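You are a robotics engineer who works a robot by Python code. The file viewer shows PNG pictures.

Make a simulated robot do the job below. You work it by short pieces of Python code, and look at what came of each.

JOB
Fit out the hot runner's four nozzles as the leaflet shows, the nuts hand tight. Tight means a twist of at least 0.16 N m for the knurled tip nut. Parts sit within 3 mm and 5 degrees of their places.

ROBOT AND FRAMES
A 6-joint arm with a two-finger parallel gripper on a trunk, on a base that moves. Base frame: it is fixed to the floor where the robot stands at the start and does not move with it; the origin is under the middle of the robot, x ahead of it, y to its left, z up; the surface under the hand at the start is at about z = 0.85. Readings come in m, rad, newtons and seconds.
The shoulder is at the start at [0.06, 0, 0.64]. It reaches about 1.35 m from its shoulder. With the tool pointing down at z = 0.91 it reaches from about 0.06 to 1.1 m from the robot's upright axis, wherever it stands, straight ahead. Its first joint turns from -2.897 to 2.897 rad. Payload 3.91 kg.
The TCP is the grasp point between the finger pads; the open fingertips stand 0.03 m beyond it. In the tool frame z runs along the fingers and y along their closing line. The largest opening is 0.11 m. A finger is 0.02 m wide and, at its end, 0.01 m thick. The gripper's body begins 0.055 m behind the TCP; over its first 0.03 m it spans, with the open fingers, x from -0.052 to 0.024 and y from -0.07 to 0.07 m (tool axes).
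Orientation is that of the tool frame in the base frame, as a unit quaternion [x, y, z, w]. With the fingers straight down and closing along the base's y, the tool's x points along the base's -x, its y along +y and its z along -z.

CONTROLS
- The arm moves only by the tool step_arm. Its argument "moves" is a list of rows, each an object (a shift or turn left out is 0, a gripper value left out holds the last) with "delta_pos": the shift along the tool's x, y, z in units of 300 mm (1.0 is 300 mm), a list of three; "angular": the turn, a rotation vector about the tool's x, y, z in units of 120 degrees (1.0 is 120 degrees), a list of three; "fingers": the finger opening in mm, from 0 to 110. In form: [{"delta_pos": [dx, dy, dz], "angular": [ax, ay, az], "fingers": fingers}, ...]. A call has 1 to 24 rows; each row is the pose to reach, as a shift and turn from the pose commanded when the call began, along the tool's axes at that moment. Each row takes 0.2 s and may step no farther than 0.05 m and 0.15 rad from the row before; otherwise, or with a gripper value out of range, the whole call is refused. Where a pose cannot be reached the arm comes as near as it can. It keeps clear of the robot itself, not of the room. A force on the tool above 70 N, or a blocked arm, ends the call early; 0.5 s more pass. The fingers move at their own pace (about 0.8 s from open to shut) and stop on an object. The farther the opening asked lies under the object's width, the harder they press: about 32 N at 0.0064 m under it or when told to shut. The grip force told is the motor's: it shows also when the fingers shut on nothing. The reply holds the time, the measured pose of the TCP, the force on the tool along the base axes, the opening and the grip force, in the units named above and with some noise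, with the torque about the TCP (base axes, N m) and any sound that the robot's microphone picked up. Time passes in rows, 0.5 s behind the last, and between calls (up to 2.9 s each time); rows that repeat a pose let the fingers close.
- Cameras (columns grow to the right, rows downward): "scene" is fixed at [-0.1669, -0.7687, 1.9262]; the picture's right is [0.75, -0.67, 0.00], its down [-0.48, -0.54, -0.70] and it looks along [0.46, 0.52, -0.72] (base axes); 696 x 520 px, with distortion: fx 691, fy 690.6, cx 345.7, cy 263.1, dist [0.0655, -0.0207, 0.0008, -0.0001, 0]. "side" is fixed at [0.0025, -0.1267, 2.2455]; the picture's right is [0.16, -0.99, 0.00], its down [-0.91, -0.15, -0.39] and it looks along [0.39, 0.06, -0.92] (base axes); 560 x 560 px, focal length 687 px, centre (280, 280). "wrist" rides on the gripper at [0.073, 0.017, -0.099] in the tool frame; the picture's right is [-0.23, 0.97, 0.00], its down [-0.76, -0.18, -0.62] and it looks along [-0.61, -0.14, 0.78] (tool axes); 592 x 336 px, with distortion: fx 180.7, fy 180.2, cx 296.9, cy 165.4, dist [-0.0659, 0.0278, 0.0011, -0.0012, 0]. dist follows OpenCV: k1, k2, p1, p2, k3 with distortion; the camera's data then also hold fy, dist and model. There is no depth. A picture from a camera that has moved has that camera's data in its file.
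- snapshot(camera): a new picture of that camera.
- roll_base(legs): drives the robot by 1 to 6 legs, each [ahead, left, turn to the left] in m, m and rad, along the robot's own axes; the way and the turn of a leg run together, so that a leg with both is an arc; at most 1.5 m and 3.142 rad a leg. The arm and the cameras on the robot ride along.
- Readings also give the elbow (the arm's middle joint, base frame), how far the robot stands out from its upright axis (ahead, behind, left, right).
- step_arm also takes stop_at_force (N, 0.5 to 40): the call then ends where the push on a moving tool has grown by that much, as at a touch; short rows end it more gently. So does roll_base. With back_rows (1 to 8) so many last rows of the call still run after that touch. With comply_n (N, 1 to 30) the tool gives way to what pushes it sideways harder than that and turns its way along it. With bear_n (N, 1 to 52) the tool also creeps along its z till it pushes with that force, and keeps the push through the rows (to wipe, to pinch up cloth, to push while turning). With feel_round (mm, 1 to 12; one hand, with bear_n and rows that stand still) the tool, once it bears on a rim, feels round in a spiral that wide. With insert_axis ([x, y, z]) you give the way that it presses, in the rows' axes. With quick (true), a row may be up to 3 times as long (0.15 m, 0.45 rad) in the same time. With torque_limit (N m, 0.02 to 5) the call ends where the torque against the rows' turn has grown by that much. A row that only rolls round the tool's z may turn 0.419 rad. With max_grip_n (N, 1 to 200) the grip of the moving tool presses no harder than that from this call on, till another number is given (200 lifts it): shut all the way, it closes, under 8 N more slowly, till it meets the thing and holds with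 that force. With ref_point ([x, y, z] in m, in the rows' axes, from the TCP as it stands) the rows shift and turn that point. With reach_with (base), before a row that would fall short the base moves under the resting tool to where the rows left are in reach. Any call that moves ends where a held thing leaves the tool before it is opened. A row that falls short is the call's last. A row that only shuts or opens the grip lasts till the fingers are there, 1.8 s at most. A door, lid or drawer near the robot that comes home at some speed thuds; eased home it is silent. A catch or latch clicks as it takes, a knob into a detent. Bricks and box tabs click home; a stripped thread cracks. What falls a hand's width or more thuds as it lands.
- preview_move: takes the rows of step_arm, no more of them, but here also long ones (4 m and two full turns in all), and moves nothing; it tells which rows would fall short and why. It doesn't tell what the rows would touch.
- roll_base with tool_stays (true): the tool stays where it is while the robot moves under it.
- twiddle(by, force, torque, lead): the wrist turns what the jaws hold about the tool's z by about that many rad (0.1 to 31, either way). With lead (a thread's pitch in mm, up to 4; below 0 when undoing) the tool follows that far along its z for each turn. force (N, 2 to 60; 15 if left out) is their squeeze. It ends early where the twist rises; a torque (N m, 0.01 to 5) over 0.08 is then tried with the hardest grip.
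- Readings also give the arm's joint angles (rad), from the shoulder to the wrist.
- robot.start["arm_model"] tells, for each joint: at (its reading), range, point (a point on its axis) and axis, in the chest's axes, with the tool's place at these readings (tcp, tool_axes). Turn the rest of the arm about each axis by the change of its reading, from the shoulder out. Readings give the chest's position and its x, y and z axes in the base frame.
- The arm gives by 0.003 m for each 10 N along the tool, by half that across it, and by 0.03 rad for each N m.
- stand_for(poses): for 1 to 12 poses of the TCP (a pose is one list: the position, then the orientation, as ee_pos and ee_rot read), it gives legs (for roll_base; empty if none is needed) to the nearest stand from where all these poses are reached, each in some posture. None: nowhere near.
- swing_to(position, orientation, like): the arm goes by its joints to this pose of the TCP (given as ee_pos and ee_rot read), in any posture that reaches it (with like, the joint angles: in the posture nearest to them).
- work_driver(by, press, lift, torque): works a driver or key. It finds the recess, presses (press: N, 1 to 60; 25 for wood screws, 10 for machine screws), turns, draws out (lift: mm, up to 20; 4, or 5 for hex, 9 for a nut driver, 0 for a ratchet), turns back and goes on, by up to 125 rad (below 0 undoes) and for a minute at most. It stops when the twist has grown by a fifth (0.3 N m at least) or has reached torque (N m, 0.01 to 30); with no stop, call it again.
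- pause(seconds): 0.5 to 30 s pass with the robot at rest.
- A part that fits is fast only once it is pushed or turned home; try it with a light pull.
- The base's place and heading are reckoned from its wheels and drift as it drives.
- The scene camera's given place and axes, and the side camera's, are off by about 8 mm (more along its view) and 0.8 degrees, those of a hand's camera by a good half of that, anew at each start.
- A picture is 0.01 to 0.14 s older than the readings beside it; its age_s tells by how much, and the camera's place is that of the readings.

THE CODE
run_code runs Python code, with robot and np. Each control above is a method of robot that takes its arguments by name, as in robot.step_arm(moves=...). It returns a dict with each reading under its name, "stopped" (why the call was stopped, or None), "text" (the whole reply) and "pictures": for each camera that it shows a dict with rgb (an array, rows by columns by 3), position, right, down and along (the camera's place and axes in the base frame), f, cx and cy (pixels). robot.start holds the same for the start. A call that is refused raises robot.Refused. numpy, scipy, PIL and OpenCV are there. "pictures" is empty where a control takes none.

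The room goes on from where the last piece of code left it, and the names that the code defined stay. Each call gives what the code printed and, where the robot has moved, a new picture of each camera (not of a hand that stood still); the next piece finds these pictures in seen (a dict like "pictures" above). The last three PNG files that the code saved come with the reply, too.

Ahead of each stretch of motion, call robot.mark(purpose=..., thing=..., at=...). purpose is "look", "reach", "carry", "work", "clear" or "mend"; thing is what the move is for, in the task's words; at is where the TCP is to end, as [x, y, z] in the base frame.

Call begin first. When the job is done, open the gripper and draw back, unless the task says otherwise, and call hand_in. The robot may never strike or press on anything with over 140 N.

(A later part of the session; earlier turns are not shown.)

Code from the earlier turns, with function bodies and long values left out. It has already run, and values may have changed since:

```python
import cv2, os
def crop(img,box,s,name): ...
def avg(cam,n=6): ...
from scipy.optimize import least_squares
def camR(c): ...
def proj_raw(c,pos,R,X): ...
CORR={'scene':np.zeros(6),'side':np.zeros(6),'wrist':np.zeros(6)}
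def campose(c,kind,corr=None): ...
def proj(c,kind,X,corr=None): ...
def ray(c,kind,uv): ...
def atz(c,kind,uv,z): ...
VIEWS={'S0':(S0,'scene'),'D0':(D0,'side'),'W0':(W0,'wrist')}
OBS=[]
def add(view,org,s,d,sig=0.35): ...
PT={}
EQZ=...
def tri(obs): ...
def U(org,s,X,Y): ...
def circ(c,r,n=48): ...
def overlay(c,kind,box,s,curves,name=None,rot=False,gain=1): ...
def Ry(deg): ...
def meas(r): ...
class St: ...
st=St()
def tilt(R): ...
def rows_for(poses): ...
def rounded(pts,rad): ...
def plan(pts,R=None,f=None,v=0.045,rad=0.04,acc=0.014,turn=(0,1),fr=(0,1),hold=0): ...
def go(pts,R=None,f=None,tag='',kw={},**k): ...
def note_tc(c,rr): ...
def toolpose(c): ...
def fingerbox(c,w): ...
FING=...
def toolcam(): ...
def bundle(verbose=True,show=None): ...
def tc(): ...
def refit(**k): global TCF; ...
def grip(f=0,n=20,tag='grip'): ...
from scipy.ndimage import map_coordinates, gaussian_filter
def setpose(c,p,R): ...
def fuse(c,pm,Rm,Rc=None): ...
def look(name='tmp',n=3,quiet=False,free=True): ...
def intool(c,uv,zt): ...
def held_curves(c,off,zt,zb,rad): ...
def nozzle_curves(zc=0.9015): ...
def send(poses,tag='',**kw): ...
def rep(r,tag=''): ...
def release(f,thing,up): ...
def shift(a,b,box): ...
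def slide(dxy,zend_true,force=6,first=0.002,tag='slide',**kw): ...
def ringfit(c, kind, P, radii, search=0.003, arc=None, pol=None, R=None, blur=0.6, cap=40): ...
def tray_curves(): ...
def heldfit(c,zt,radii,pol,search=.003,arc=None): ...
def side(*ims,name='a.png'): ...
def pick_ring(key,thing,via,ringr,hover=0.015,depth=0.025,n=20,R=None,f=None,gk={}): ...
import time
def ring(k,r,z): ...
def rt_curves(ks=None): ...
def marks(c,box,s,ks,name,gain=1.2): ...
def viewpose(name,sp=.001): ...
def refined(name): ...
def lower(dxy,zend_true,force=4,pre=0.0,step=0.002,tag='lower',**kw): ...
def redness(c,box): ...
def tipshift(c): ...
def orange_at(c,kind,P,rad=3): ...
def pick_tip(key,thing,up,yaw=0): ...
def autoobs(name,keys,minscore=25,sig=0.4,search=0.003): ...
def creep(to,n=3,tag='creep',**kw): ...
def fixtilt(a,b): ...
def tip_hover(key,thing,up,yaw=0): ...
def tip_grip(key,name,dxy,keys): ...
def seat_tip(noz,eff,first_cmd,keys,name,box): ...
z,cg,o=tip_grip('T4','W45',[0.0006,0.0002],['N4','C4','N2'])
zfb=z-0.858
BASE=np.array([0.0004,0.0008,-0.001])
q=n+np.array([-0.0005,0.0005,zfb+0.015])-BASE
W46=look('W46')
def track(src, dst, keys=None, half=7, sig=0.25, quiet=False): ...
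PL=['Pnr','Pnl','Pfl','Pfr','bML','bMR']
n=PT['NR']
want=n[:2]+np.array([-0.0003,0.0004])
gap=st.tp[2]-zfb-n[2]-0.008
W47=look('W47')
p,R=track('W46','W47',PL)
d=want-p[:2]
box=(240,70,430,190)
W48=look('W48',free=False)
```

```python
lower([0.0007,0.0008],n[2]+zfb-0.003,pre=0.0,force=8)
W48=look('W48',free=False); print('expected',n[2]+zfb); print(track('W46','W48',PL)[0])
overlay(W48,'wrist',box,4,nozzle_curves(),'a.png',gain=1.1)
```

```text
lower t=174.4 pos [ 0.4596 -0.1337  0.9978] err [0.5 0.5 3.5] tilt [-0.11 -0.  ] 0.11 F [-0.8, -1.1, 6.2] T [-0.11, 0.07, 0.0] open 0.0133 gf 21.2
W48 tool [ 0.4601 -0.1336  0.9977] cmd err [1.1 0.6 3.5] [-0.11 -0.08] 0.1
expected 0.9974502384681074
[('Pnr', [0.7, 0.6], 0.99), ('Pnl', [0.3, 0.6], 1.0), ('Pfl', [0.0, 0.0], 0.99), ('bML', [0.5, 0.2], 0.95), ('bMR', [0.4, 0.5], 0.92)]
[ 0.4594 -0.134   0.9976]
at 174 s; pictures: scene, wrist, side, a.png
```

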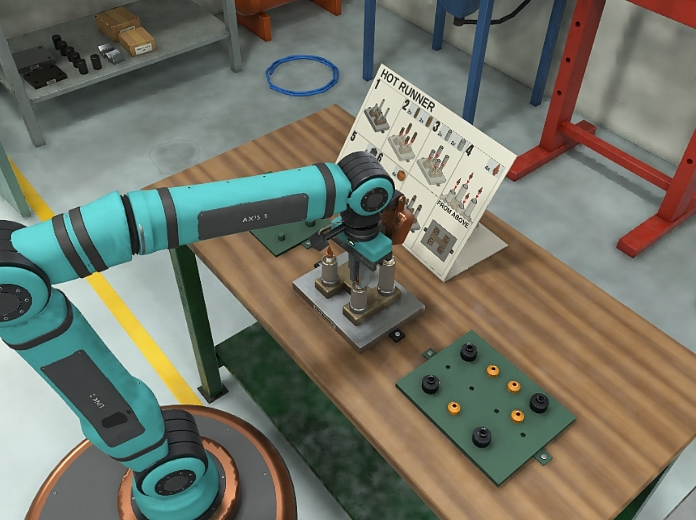

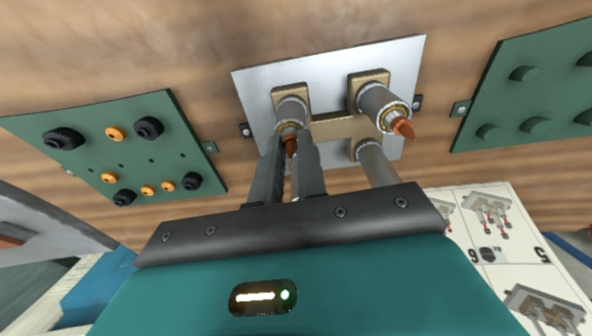

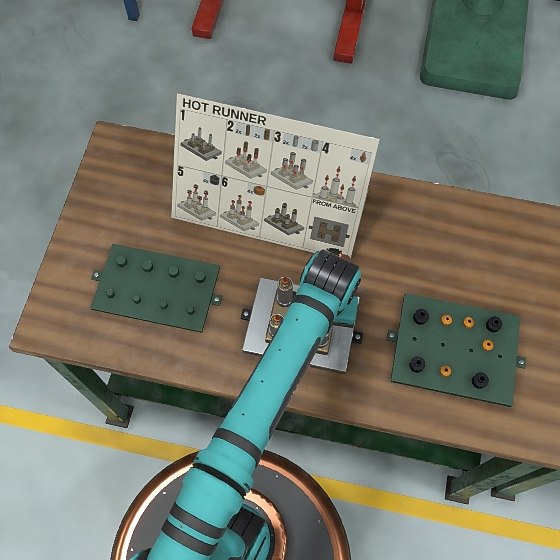

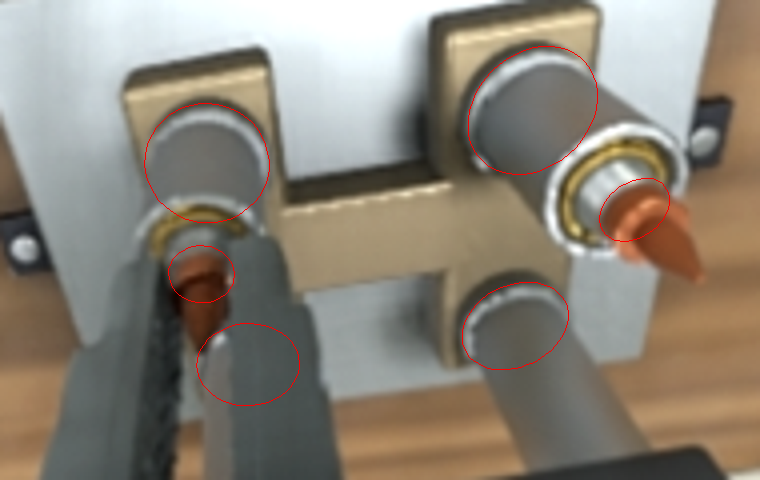

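```python
import inspect, copy
OLD=(copy.deepcopy(CORR),copy.deepcopy(PT))
print(sorted({o[0] for o in OBS}))
def bundle2(known=(),fing_sig=0.7,skip=()):
    O=[o for o in OBS if o[0] not in skip]
    names=sorted({o[1] for o in O}); wv=sorted({o[0] for o in O if VIEWS[o[0]][1]=='wrist'})
    kinds=['scene','side','wrist']; ix={n:i for i,n in enumerate(names)}
    x0=np.concatenate([CORR[k] for k in kinds]+[np.zeros(6*len(wv))]+[PT[n] for n in names]); off=18+6*len(wv)
    byv={}
    for o in O: byv.setdefault(o[0],[]).append(o)
    byv={v:(np.array([ix[o[1]] for o in L]),np.array([o[2] for o in L]),np.array([o[3] for o in L])) for v,L in byv.items()}
    T=toolcam(); FX=np.array([f[0] for f in FING]); FU=np.array([f[1] for f in FING]); cache={}
    RR={v:(np.array(VIEWS[v][0]['position']),camR(VIEWS[v][0])) for v in byv}
    def res(x):
        X=x[off:].reshape(-1,3); r=[]
        for v,(ii,uv,sg) in byv.items():
            c,k=VIEWS[v]; co=x[6*kinds.index(k):6*kinds.index(k)+6]
            if k=='wrist': j=wv.index(v); co=co+x[18+6*j:24+6*j]
            key=(co.tobytes(),X[ii].tobytes())
            if cache.get(v,(None,))[0]!=key:
                p,R=RR[v]; cache[v]=(key,((proj_raw(c,p+R@co[:3],R@cv2.Rodrigues(co[3:])[0],X[ii])-uv)/sg[:,None]).ravel())
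            r.append(cache[v][1])
        r.append((proj(T,'wrist',FX,x[12:18])-FU).ravel()/fing_sig)
        r.append(x[:18]/np.array([.005,.005,.009,.009,.009,.009]*2+[.004,.004,.006,.006,.006,.006]))
        r.append(x[18:off]/np.tile([.0006]*3+[.0013]*3,len(wv)))
        for g in EQZ:
            g=[n for n in g if n in ix]
            if len(g)>1: z=X[[ix[n] for n in g],2]; r.append((z-z.mean())/0.0003)
        for n,z,s in known: r.append([(X[ix[n],2]-z)/s])
        r.append((X[:,2]-0.88)/0.2)
        return np.concatenate(r)
    s=least_squares(res,x0,x_scale=0.001,loss='soft_l1',f_scale=2.0,max_nfev=15)
    co={k:s.x[6*i:6*i+6] for i,k in enumerate(kinds)}; pt={n:s.x[off+3*ix[n]:off+3*ix[n]+3] for n in names}
    sd=np.sqrt(np.diag(np.linalg.inv(s.jac.T@s.jac)))
    print('cost %.1f'%s.cost,'wrist',co['wrist'],'sd',sd[12:18],'fing',(proj(T,'wrist',FX,co['wrist'])-FU).round(1).tolist()); print('  FL',pt['FL'],'Rnl',pt['Rnl'],'Pnl',pt['Pnl'])
    return co,pt
t0=time.time()
A=bundle2(); B=bundle2(fing_sig=100); C_=bundle2(known=[('Rnl',0.8612,0.0007)]); print(time.time()-t0)
```

```text
['D0', 'D1', 'S0', 'W0', 'W1', 'W13', 'W15', 'W16', 'W19', 'W2', 'W20', 'W21', 'W22', 'W23', 'W24', 'W26', 'W28', 'W29', 'W3', 'W30', 'W31', 'W32', 'W33', 'W34', 'W37', 'W38', 'W39', 'W40', 'W41', 'W42', 'W43', 'W43b', 'W44', 'W45', 'W46', 'W47', 'W48', 'W5', 'W6', 'W7', 'W9']
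cost 224.0 wrist [ 0.0045 -0.0018 -0.0041  0.0018  0.0034  0.004 ] sd [0.0003 0.0003 0.0007 0.0012 0.0007 0.0008] fing [[-0.4, -0.3], [0.5, -0.6], [0.8, 0.8], [-0.3, -0.9], [-0.8, 1.2], [-0.4, 0.1], [0.6, 0.6]]
  FL [ 0.5357 -0.0486  0.9889] Rnl [ 0.4067 -0.2923  0.8583] Pnl [0.4198 0.0226 0.8681]
cost 217.9 wrist [ 0.0047 -0.0017 -0.0055  0.0018  0.0035  0.004 ] sd [0.0007 0.0025 0.0031 0.0012 0.0007 0.0008] fing [[-0.7, -0.1], [0.7, -0.5], [0.9, 0.7], [-1.1, -0.6], [-1.4, 1.3], [0.0, 0.1], [0.9, 0.5]]
  FL [ 0.535  -0.0483  0.9901] Rnl [ 0.406  -0.292   0.8593] Pnl [0.4191 0.0229 0.8692]
cost 227.4 wrist [ 0.0046 -0.0015 -0.0052  0.0018  0.0034  0.0038] sd [0.0003 0.0003 0.0007 0.0012 0.0007 0.0008] fing [[-0.5, -0.4], [0.7, -0.7], [1.0, 0.5], [-0.8, -0.8], [-1.2, 1.1], [0.0, -0.1], [0.9, 0.3]]
  FL [ 0.5352 -0.0485  0.9899] Rnl [ 0.4063 -0.2919  0.8597] Pnl [0.4194 0.0226 0.8691]
24.23526406288147
at 174 s; pictures: none, as the robot has not moved
```

```python
CORR.update(C_[0]); PT.update(C_[1])
for k in['FL','FR','NL','NR','N1','N2','N3','N4','C1','C2','C3','C4']: print(k,PT[k])
ZT=0.860
robot.mark(purpose='clear',thing='last tip',at=[st.p[0],st.p[1],1.04])
send([(st.p+np.array([0,0,0.003]),st.R,28)],'open')
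fixtilt(-0.1,0.0)
BASE=np.array([0.0005,0.001,-0.001])
def nut_hover(key,thing,up,yaw=0,f=42,zh=0.918):
    h=PT[key]; x,y=h[:2]-BASE[:2]
    robot.mark(purpose='reach',thing=thing,at=[h[0],h[1],0.8975])
    go([[st.p[0],st.p[1],up],[(x+st.p[0])/2 if st.p[0]>0.5 else st.p[0]+0.01,min(y+0.08,-0.22),min(up,1.04)],[x,y,0.98],[x,y,zh]],Ry(yaw),f=f,fr=(.3,1),rad=0.035,turn=(.2,.8))
nut_hover('N1','first nut',1.06)
W49=look('W49'); autoobs('W49',['N1','N2','C1','C2','C3','C4','N3','N4'])
p,R=viewpose('W49'); print(p,(p-st.p)*1000,'in tool',R.T@(PT['N1']-p))
def rt_curves(ks):
    cs=[]
    for k in ks:
        if k[0]=='N': cs+=[ring(k,.0148,ZT),ring(k,.0148,ZT+.0185),ring(k,.0072,PT[k][2])]
        if k[0]=='C': cs+=[ring(k,.0112,ZT),ring(k,.0112,ZT+.008),ring(k,.003,PT[k][2])]
    return cs
overlay(refined('W49'),'wrist',(140,60,380,210),6,rt_curves(['N1','C1','C2','C3','N3']),'a.png',gain=1.4)
```

```text
FL [ 0.5352 -0.0485  0.9899]
FR [ 0.5305 -0.138   0.9898]
NL [ 0.4638 -0.0441  0.9651]
NR [ 0.4587 -0.1342  0.965 ]
N1 [ 0.5503 -0.3392  0.8873]
N2 [ 0.4445 -0.3403  0.8872]
N3 [ 0.5581 -0.4937  0.8871]
N4 [ 0.4311 -0.4708  0.8874]
C1 [ 0.5542 -0.3948  0.8739]
C2 [ 0.5558 -0.4419  0.874 ]
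C3 [ 0.5116 -0.4838  0.8741]
C4 [ 0.4417 -0.3999  0.8739]
open t=175.1 pos [ 0.4582 -0.1336  0.997 ] err [-0.9  0.6 -0.3] tilt [-0.11 -0.11] 0.11 F [0.1, -0.1, 0.5] T [0.04, -0.01, -0.01] open 0.0281 gf 0.0
 t=178.2 pos [ 0.5506 -0.3409  0.9188] err [ 0.8 -0.7  0.8] tilt [0.23 0.  ] -0.0 F [0.9, -0.4, -1.1] T [0.03, 0.02, 0.01] open 0.0421 gf 0.0
W49 tool [ 0.5504 -0.3413  0.9194] cmd err [ 0.6 -1.1  1.4] [ 0.16 -0.01] 0.01
[('N1', [0.8, -0.1], 18), ('C1', [0.8, -0.3], 50), ('C2', [0.8, -0.5], 46), ('C3', [0.5, -0.7], 63), ('N3', [1.2, -2.6], 24)]
[ 0.55   -0.3413  0.9188] [ 0.187 -1.152  0.823] in tool [-0.0002  0.0022  0.0316]
at 178 s; pictures: scene, wrist, side, a.png
```

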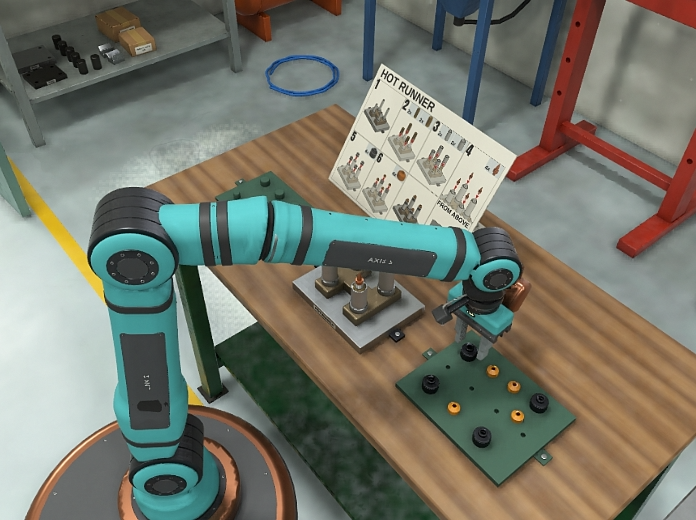

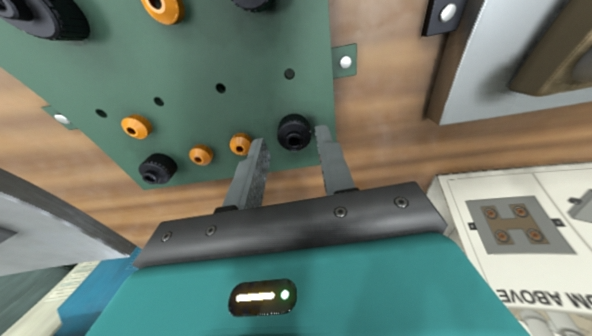

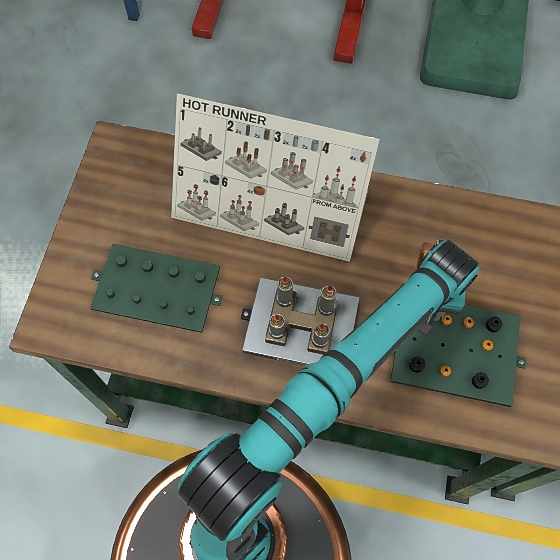

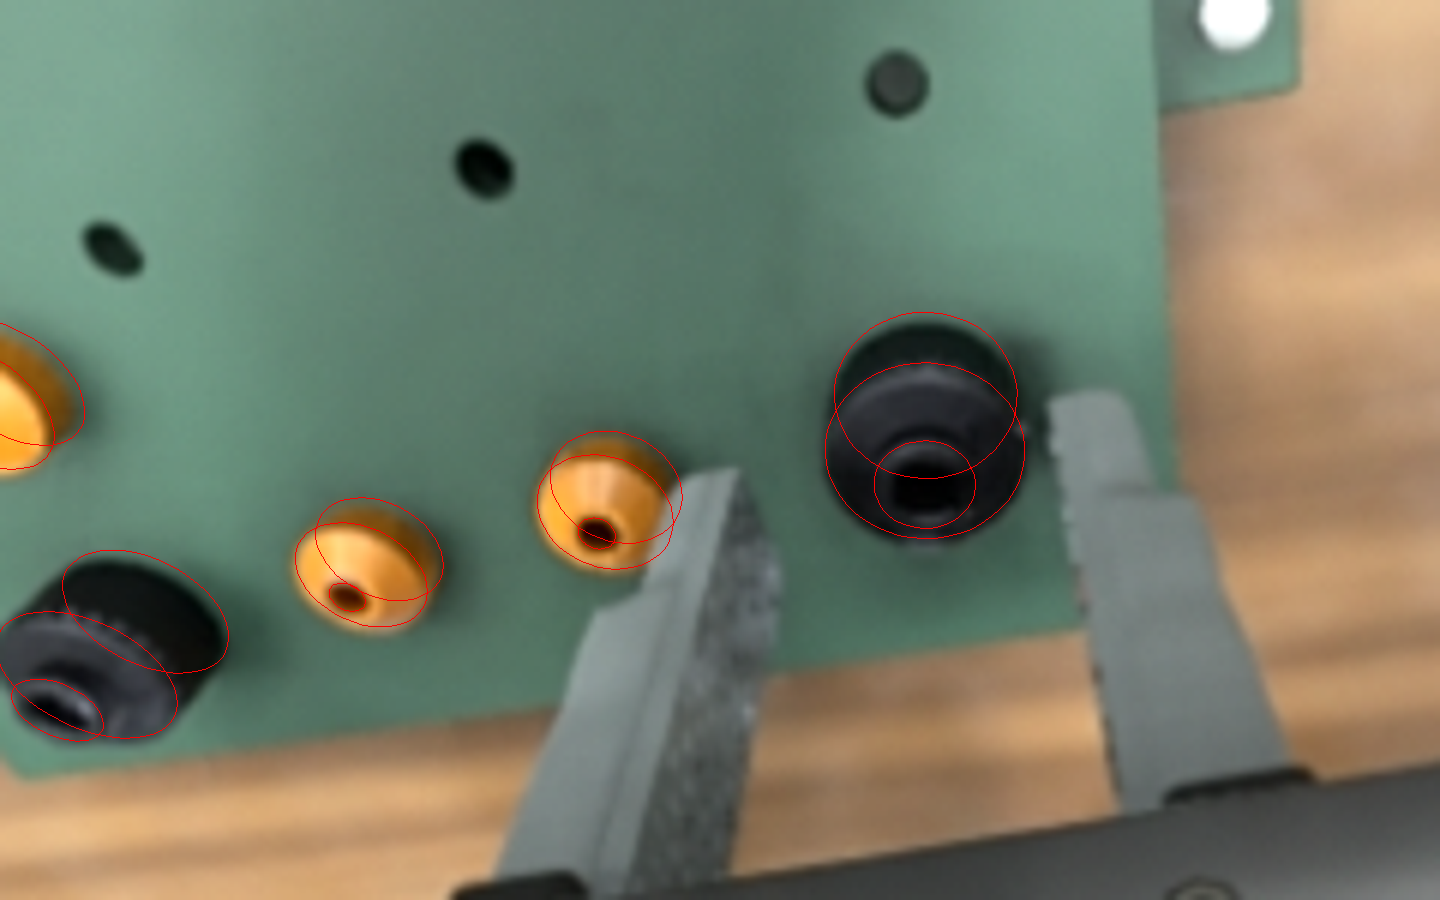

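```python
st.err=np.array([0,0,0.0003])
def down(dxy,ztrue,tag='down'):
    a=st.p.copy(); to=np.array([a[0]+dxy[0],a[1]+dxy[1],ztrue-st.err[2]])
    return send([(np.r_[a[:2]+(to-a)[:2]*min(1,2*u),a[2]+(to-a)[2]*u],st.R,None) for u in(.2,.5,.75,.92,1)],tag)
down([0.0006,0.0008],0.8975)
r=grip(0,25)
W50=look('W50',free=False); autoobs('W50',['N2','C1','C2','C3','C4'])
p,R=viewpose('W50'); print(p,(p-st.p)*1000,'in tool',R.T@(PT['N1']-p))
def nut_curves(c,off,zb):
    p,R=toolpose(c); return [p+circ([off[0],off[1],z],r)@R.T for z,r in((zb,.0146),(zb-.0185,.0146),(zb-.0273,.0072),(zb-.0273,.005))]
zb=p[2]-ZT
overlay(W50,'wrist',(255,105,330,185),12,nut_curves(W50,(0,0),zb),'a.png',gain=2.2)
```

```text
down t=179.5 pos [ 0.5502 -0.34    0.8971] err [-0.2 -0.6 -0.1] tilt [0.23 0.  ] -0.0 F [-0.2, -0.6, 0.1] T [-0.02, 0.02, -0.01] open 0.0421 gf 0.0
grip t=180.4 pos [ 0.55   -0.3399  0.8967] err [-0.4 -0.5 -0.5] tilt [0.11 0.11] 0.0 F [1.6, -0.7, -0.4] T [0.02, -0.01, -0.01] open 0.0294 gf 25.2
    ['mean force: [0.18, 0.01, 0.31]']
W50 tool [ 0.5496 -0.3392  0.8972] cmd err [-0.8  0.1 -0. ] [0.11 0.07] 0.02
[('C1', [-0.1, 0.2], 54), ('C2', [-0.3, 0.6], 53), ('C3', [-0.0, 0.6], 68)]
[ 0.5496 -0.3393  0.8975] [-0.856   0.0575  0.3465] in tool [-0.0007  0.0001  0.0103]
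at 180 s; pictures: scene, wrist, side, a.png
```

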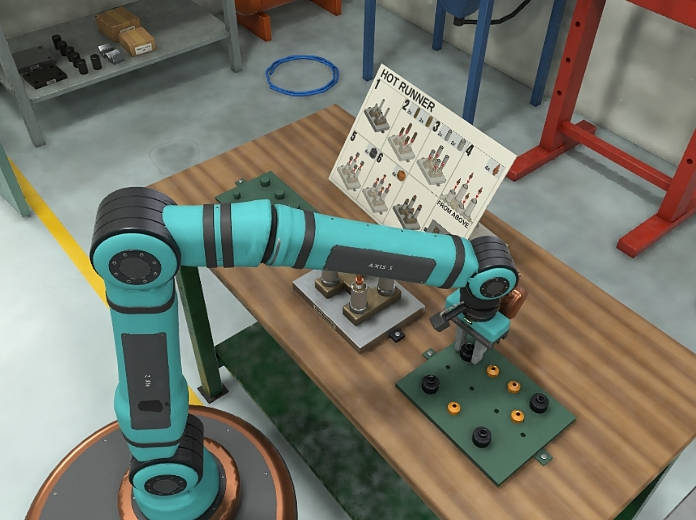

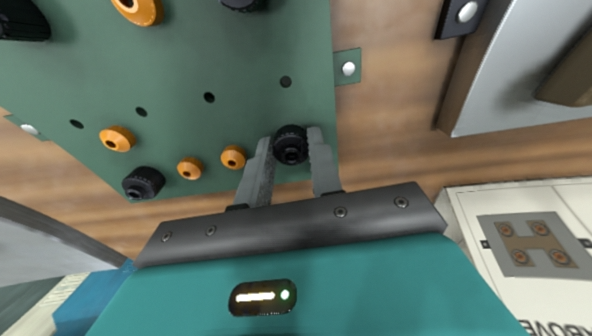

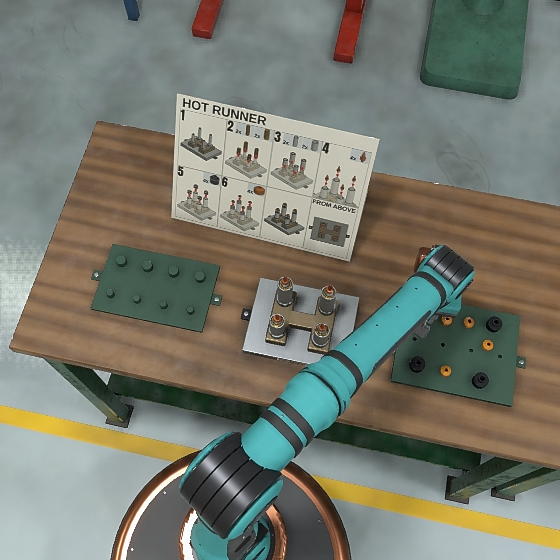

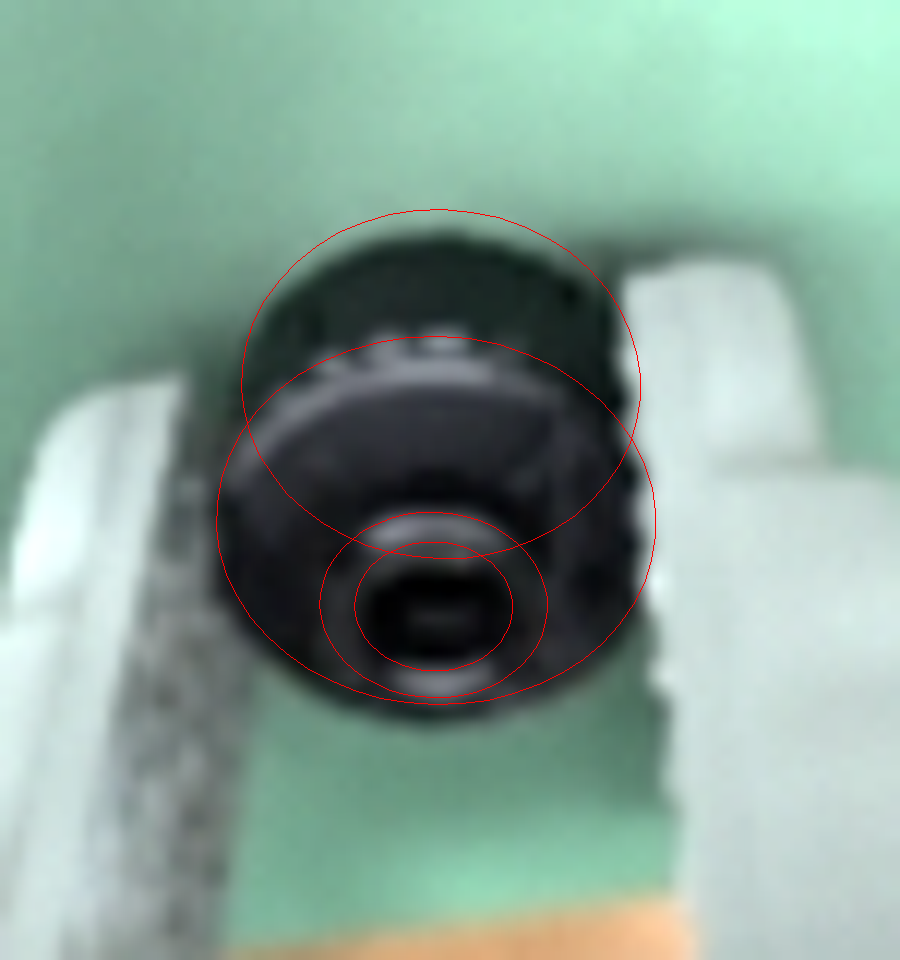

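```python
n=PT['FL']; eff=np.array([-0.0006,0.0])
robot.mark(purpose='carry',thing='first nut',at=[n[0],n[1],n[2]+zb])
BASE=np.array([0.0005,0.0006,0.0])
q=n+np.array([eff[0],-eff[1],zb+0.03])-BASE
r=go([[st.p[0],st.p[1],1.0],[0.543,-0.24,1.078],[q[0],q[1]-0.03,1.075],q],rad=0.05,acc=0.011,hold=1)
W51=look('W51'); p,R=track('W32','W51',PL); print(p,(p-st.p)*1000)
overlay(refined('W51'),'wrist',(160,0,360,190),6,nozzle_curves()+nut_curves(refined('W51'),eff,zb),'a.png',gain=1.1)
```

```text
t=184.3 pos [ 0.5352 -0.0477  1.0587] err [1.1 1.4 1.2] tilt [0.11 0.11] 0.0 F [-0.5, -0.1, -1.2] T [0.01, -0.03, -0.01] open 0.0293 gf 25.0
W51 tool [ 0.5349 -0.0482  1.0588] cmd err [0.8 0.9 1.3] [0.02 0.08] 0.04
[('Pfl', [0.2, 0.1], 1.0), ('bML', [0.2, 0.3], 1.0), ('bMR', [0.6, 0.3], 0.98)]
[ 0.5346 -0.0484  1.0588] [0.4661 0.627  1.3614]
at 184 s; pictures: scene, wrist, side, a.png
```

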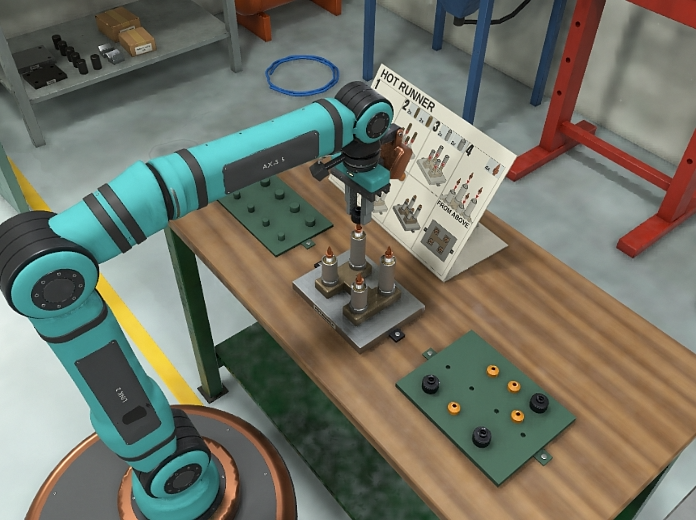

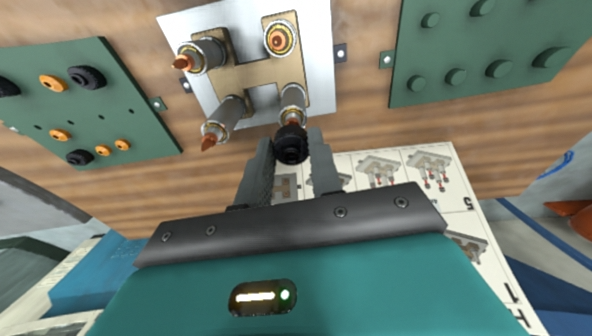

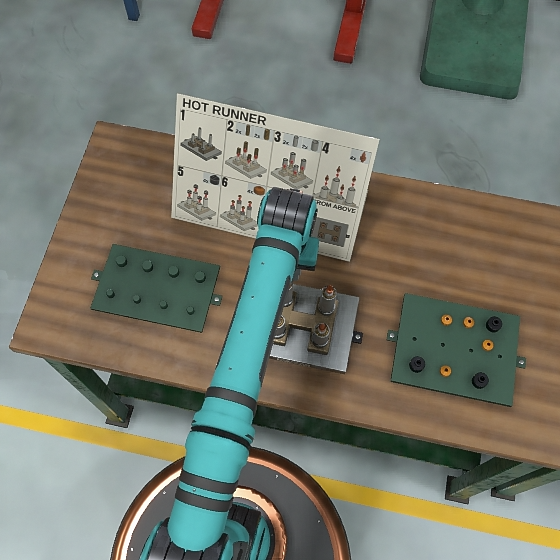

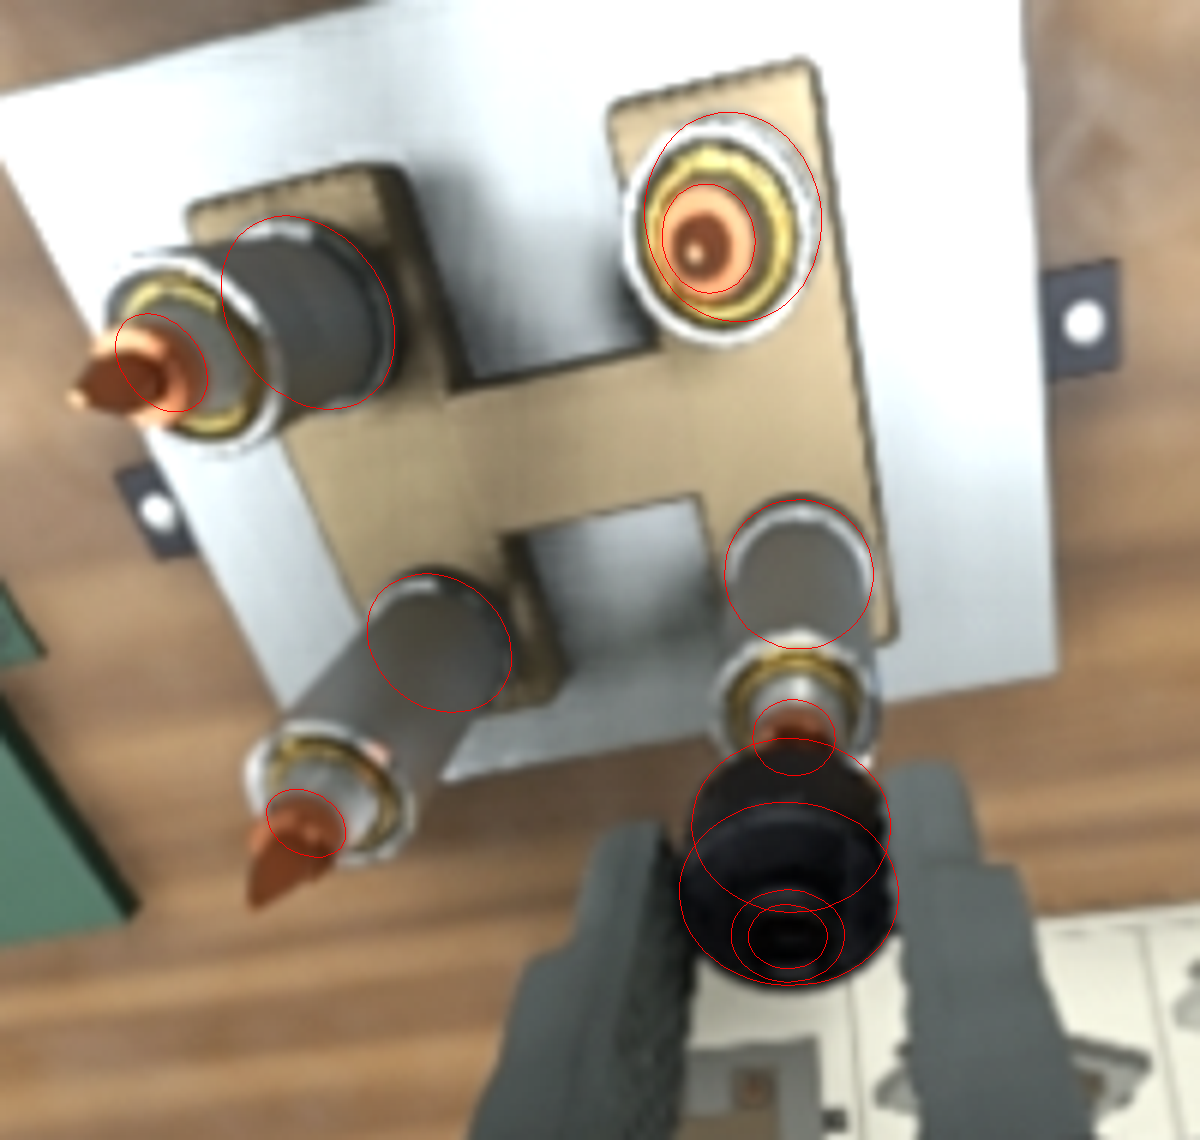

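```python
add('W51',(160,0),6,dict(Pnr=(-18,103)),5.0) if False else None
st.err=p-st.p
lower([0.0001,0.0001],n[2]+zb-0.010,force=5,step=0.004)
W52=look('W52',free=False); p,R=track('W32','W52',PL); print(p,'nut bottom rel nozzle top',(p[2]-zb-n[2])*1000)
Sx=avg('scene')
side(overlay(refined('W52'),'wrist',(240,70,340,190),6,[],gain=1.5),overlay(Sx,'scene',(335,205,385,265),12,[],gain=1.3))
```

```text
lower t=187.3 pos [ 0.5341 -0.0473  1.0251] err [-0.1  1.7  9. ] tilt [0.11 0.11] 0.0 F [-1.4, 4.5, 1.2] T [0.02, -0.05, -0.05] open 0.0294 gf 25.7
    ["stopped in row 12: the force on the tool changed by as much as was asked; the commanded pose now lies on the row's line, as far along as the tool got"]
W52 tool [ 0.5345 -0.048   1.0248] cmd err [ 0.2  1.  -0.3] [0.06 0.12] 0.01
[('Pfl', [-0.2, -0.4], 1.0), ('bML', [-0.2, -0.4], 1.0), ('bMR', [-0.0, -0.3], 0.99)]
[ 0.535  -0.0477  1.0249] nut bottom rel nozzle top -2.561540992159217
at 187 s; pictures: scene, wrist, side, a.png
```

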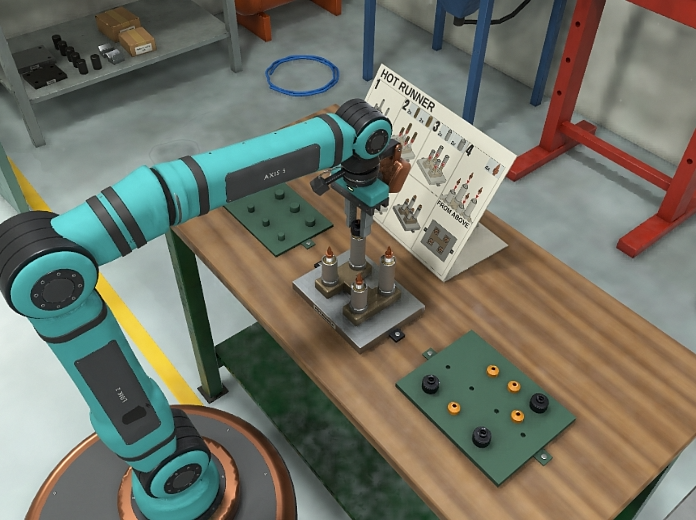

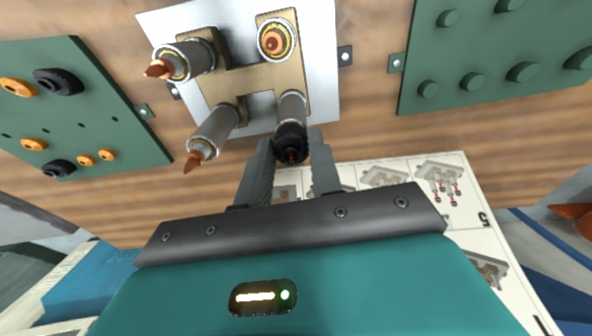

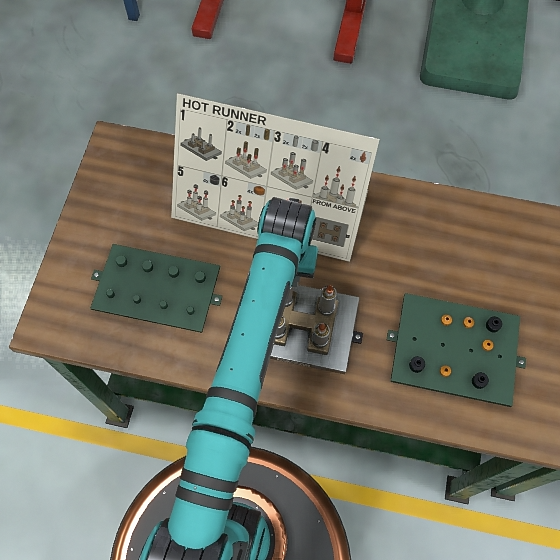

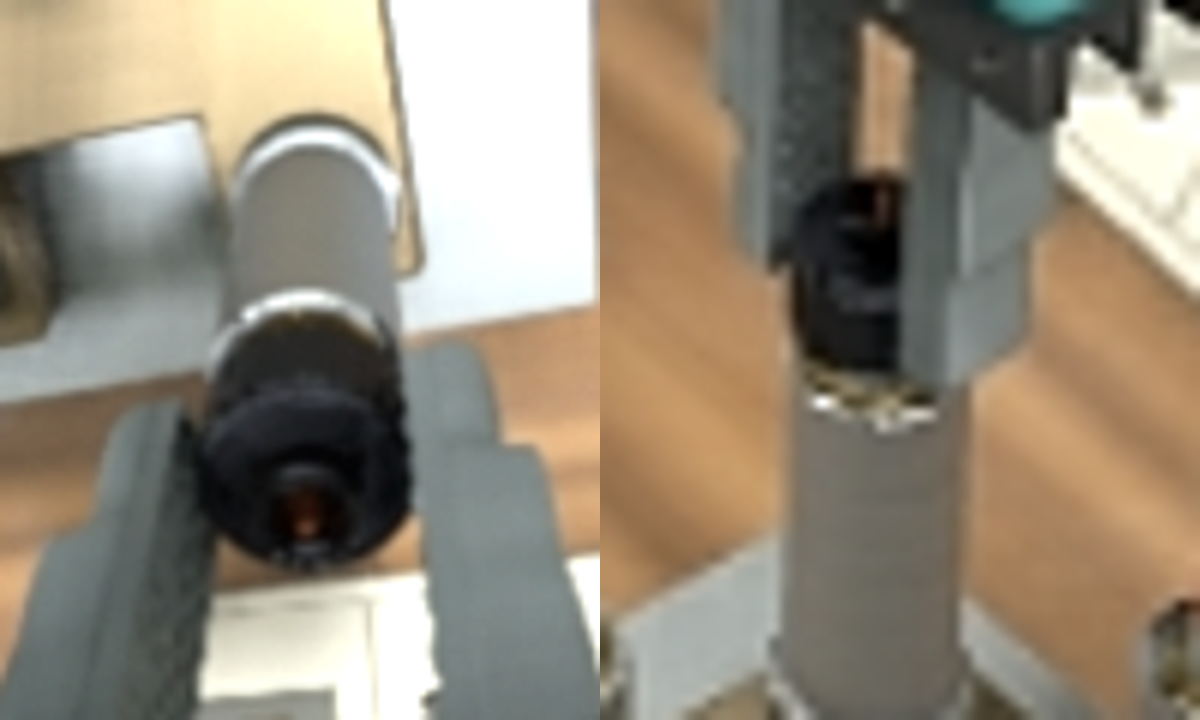

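```python
st.err=np.array([0,0,0.])
lower([-0.0002,0.0009],n[2]+zb-0.009,force=6,step=0.002)
W53=look('W53',free=False); p,R=track('W32','W53',PL); print(p,'nut bottom rel nozzle top',(p[2]-zb-n[2])*1000)
```

```text
lower t=188.7 pos [ 0.5341 -0.0472  1.0251] err [0.1 0.9 6.6] tilt [0.11 0.11] 0.0 F [0.6, 0.4, -0.1] T [0.03, -0.02, 0.0] open 0.0294 gf 24.4
    ["stopped in row 4: the force on the tool changed by as much as was asked; the commanded pose now lies on the row's line, as far along as the tool got"]
W53 tool [ 0.5344 -0.0479  1.0248] cmd err [ 0.4  0.2 -0.3] [0.09 0.1 ] 0.01
[('Pfl', [-0.2, -0.4], 1.0), ('bML', [-0.2, -0.5], 1.0), ('bMR', [-0.0, -0.3], 0.99)]
[ 0.5351 -0.0477  1.0248] nut bottom rel nozzle top -2.6421077207371413
at 189 s; pictures: scene, wrist, side
```

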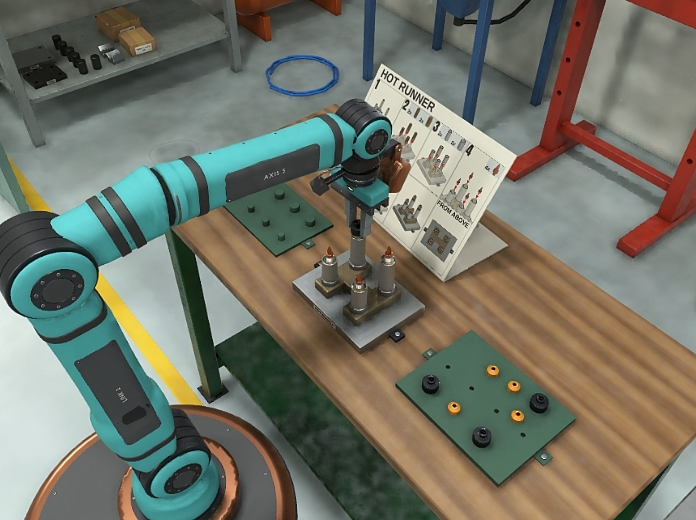

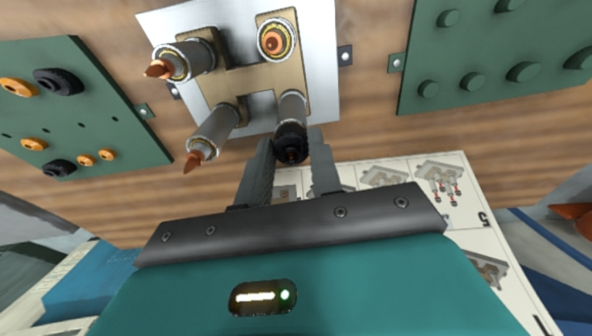

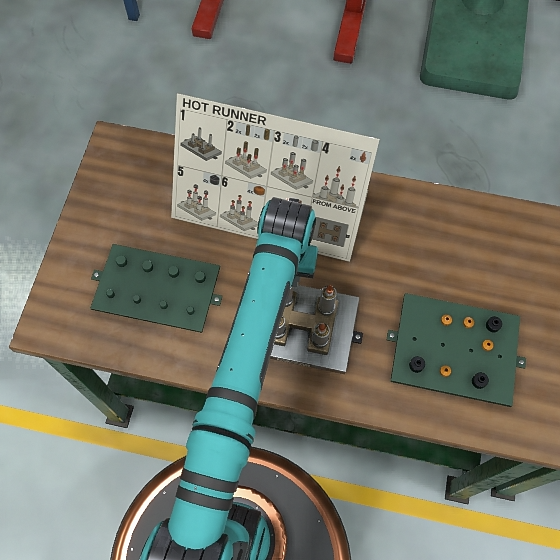

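```python
robot.mark(purpose='work',thing='first nut',at=[n[0],n[1],st.p[2]-0.006])
r=robot.twiddle(by=12.5,force=15,torque=0.25,lead=1.5); print(r['text']); st.last=r
W54=look('W54',free=False)
Sx=avg('scene')
side(overlay(W54,'wrist',(240,70,340,190),6,[],gain=1.5),overlay(Sx,'scene',(335,205,385,265),12,[],gain=1.3))
```

```text
time_s: 236.4
ee_pos: [0.5352, -0.0483, 1.0225]
ee_rot: [-0.034, 0.999, 0.005, 0.0]
contact_force: [0.6, -0.2, 0.3]
mean force: [-0.15, -0.13, -0.03]
torque: [0.01, -0.01, 0.01]
opening: 0.0459
grasp_force: 0.0
joint angles: [0.106, -0.201, 0.0, 1.859, 0.01, 1.485, -0.175]
elbow: [-0.0144, 0.0067, 1.2317]
robot x, y, heading: [-0.0016, -0.0027, 0.0]
stands out: [0.649, 0.305, 0.305, 0.305]
chest position: [0.0611, 0.0007, 0.6398]
chest axes: [[1.0, 0.0, -0.002], [0.0, 1.0, 0.0001], [0.002, -0.0001, 1.0]]
fingers rolled: 12.497
strokes: 6
W54 tool [ 0.5351 -0.0488  1.0225] cmd err [ 1.1 -0.7 -2.6] [-0.02  0.56] 3.83
at 236 s; pictures: scene, wrist, side, a.png
```

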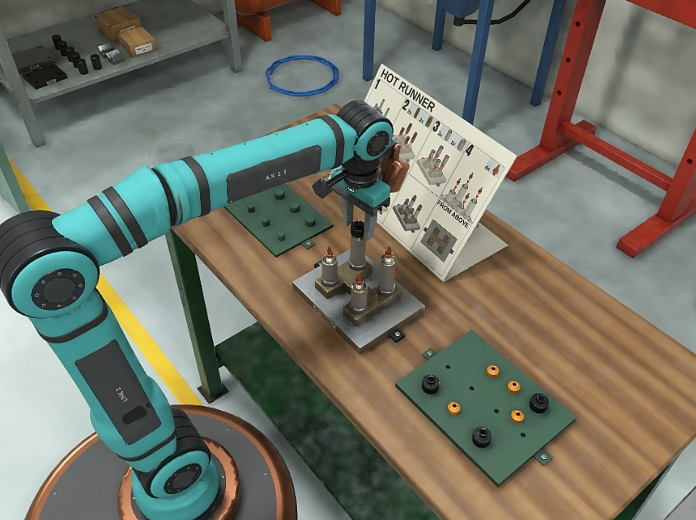

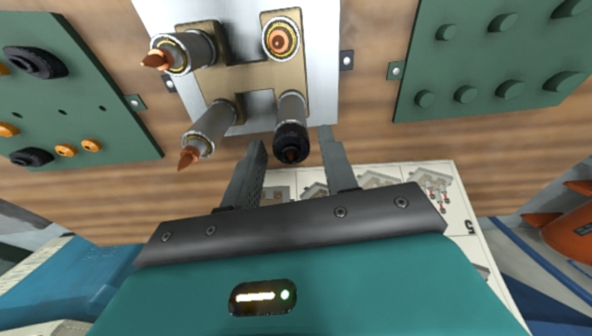

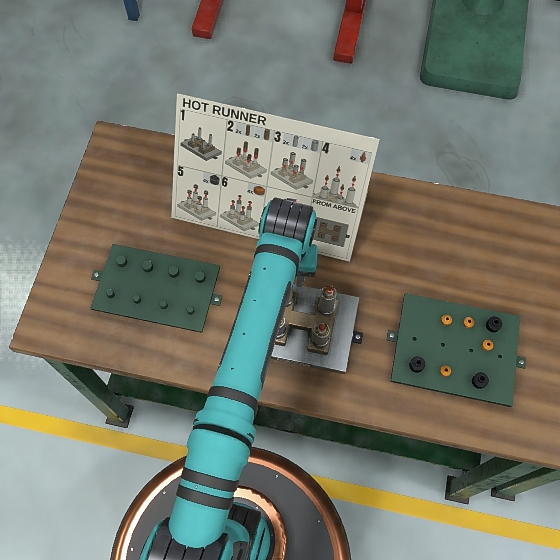

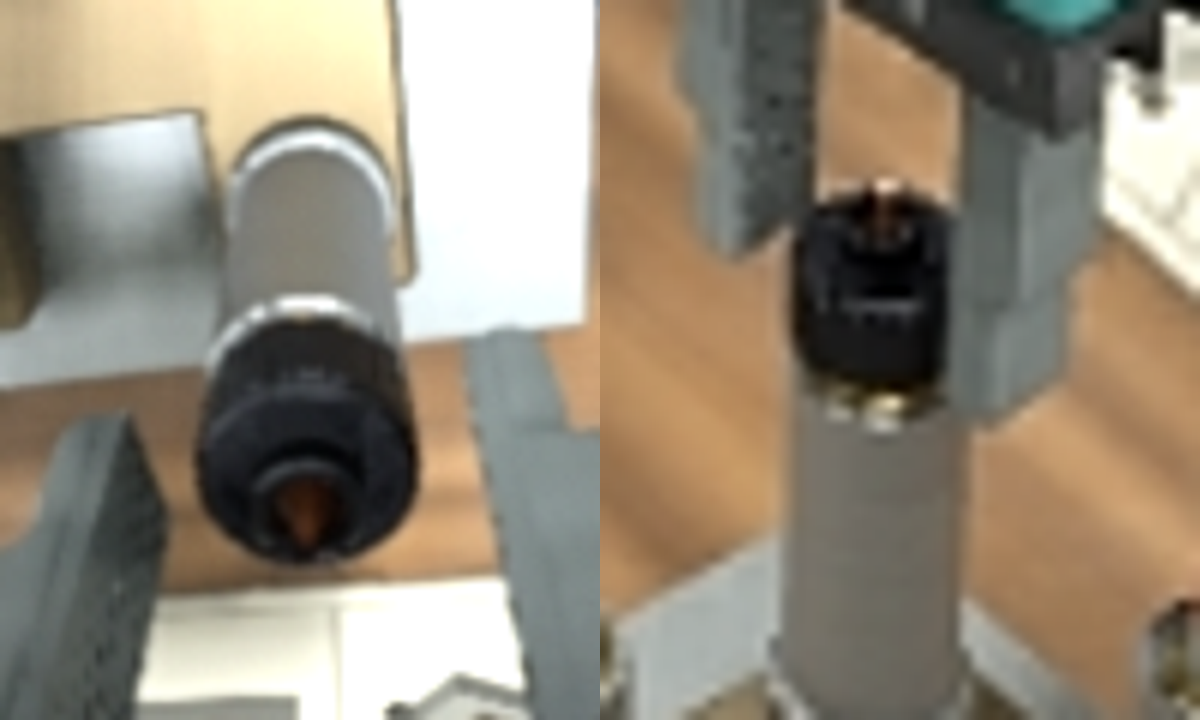

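```python
r=robot.twiddle(by=28,force=15,torque=0.25,lead=1.5); print(r['text']); st.last=r
W55=look('W55',free=False)
Sx=avg('scene')
side(overlay(W55,'wrist',(240,70,340,190),6,[],gain=1.5),overlay(Sx,'scene',(335,205,385,265),12,[],gain=1.3))
```

```text
time_s: 302.1
ee_pos: [0.5344, -0.0478, 1.0178]
ee_rot: [0.087, 0.996, 0.002, -0.006]
contact_force: [-0.3, 0.9, 1.2]
mean force: [0.53, 0.29, 0.19]
torque: [-0.01, 0.02, 0.02]
opening: 0.0462
grasp_force: 0.0
joint angles: [0.103, -0.199, 0.0, 1.862, 0.003, 1.489, 0.073]
elbow: [-0.0116, 0.0059, 1.2279]
robot x, y, heading: [-0.0016, -0.0027, 0.0]
stands out: [0.651, 0.305, 0.305, 0.305]
chest position: [0.0611, 0.0007, 0.6398]
chest axes: [[1.0, 0.0, -0.0021], [0.0, 1.0, 0.0001], [0.0021, -0.0001, 1.0]]
fingers rolled: 12.566
strokes: 8
stopped: the twist at the wrist rose to the torque asked for
W55 tool [ 0.5347 -0.0481  1.0177] cmd err [ 0.7 -0.  -7.4] [-0.76  0.22] -10.03
at 302 s; pictures: scene, wrist, side, a.png
```

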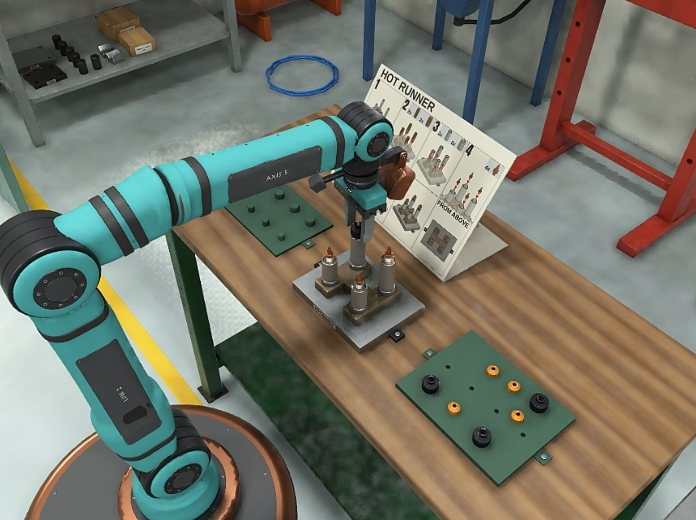

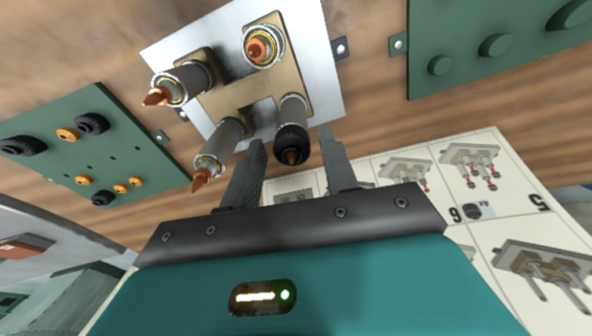

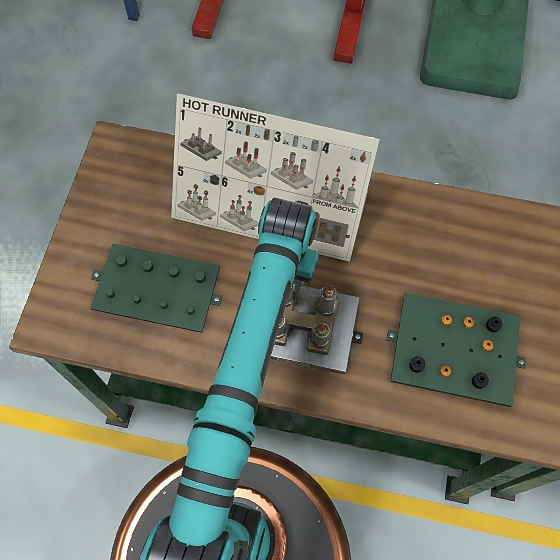

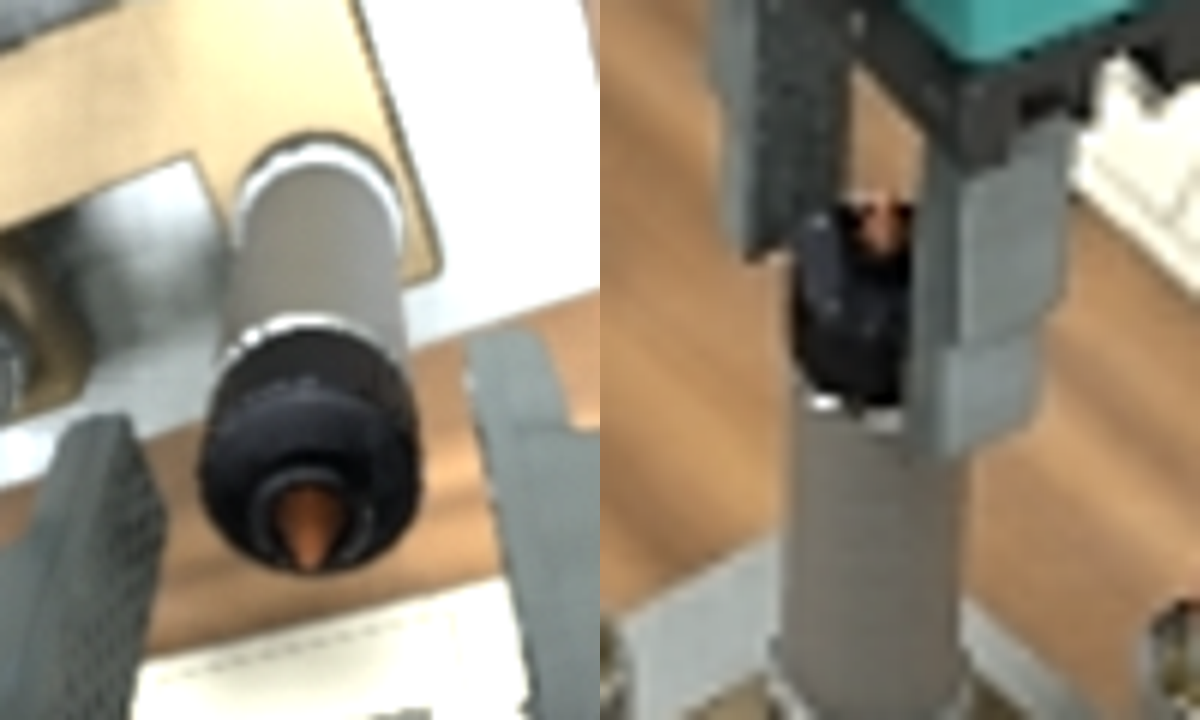

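```python
def resync(): st.p,st.R=st.tp.copy(),st.tR.copy(); st.f=st.last['opening']*1000
resync(); BASE=np.array([0.0,0.0,0.0])
robot.mark(purpose='clear',thing='first nut',at=[st.p[0],st.p[1],1.06])
nut_hover('N3','second nut',1.095,f=42)
W56=look('W56'); autoobs('W56',['N3','C1','C2','C3','C4','N4'])
p,R=viewpose('W56'); print(p,(p-st.p)*1000,'in tool',R.T@(PT['N3']-p))
overlay(refined('W56'),'wrist',(240,40,440,190),5,rt_curves(['N3','C1','C2','C3']),'a.png',gain=1.4)
```

```text
t=306.4 pos [ 0.5587 -0.4953  0.9161] err [ 0.6 -1.6 -1.9] tilt [ 0.34 -0.11] 0.23 F [-0.3, 0.7, 0.1] T [0.01, 0.01, 0.02] open 0.042 gf 0.0
W56 tool [ 0.5589 -0.4954  0.9164] cmd err [ 0.8 -1.7 -1.6] [ 0.17 -0.08] 0.13
[('N3', [-0.1, -0.5], 21), ('C1', [0.2, -1.1], 72), ('C2', [0.2, -0.9], 68), ('C3', [0.3, -0.7], 67)]
[ 0.5585 -0.4946  0.9168] [ 0.4127 -0.8562 -1.211 ] in tool [0.0005 0.0009 0.0297]
at 306 s; pictures: scene, wrist, side, a.png
```

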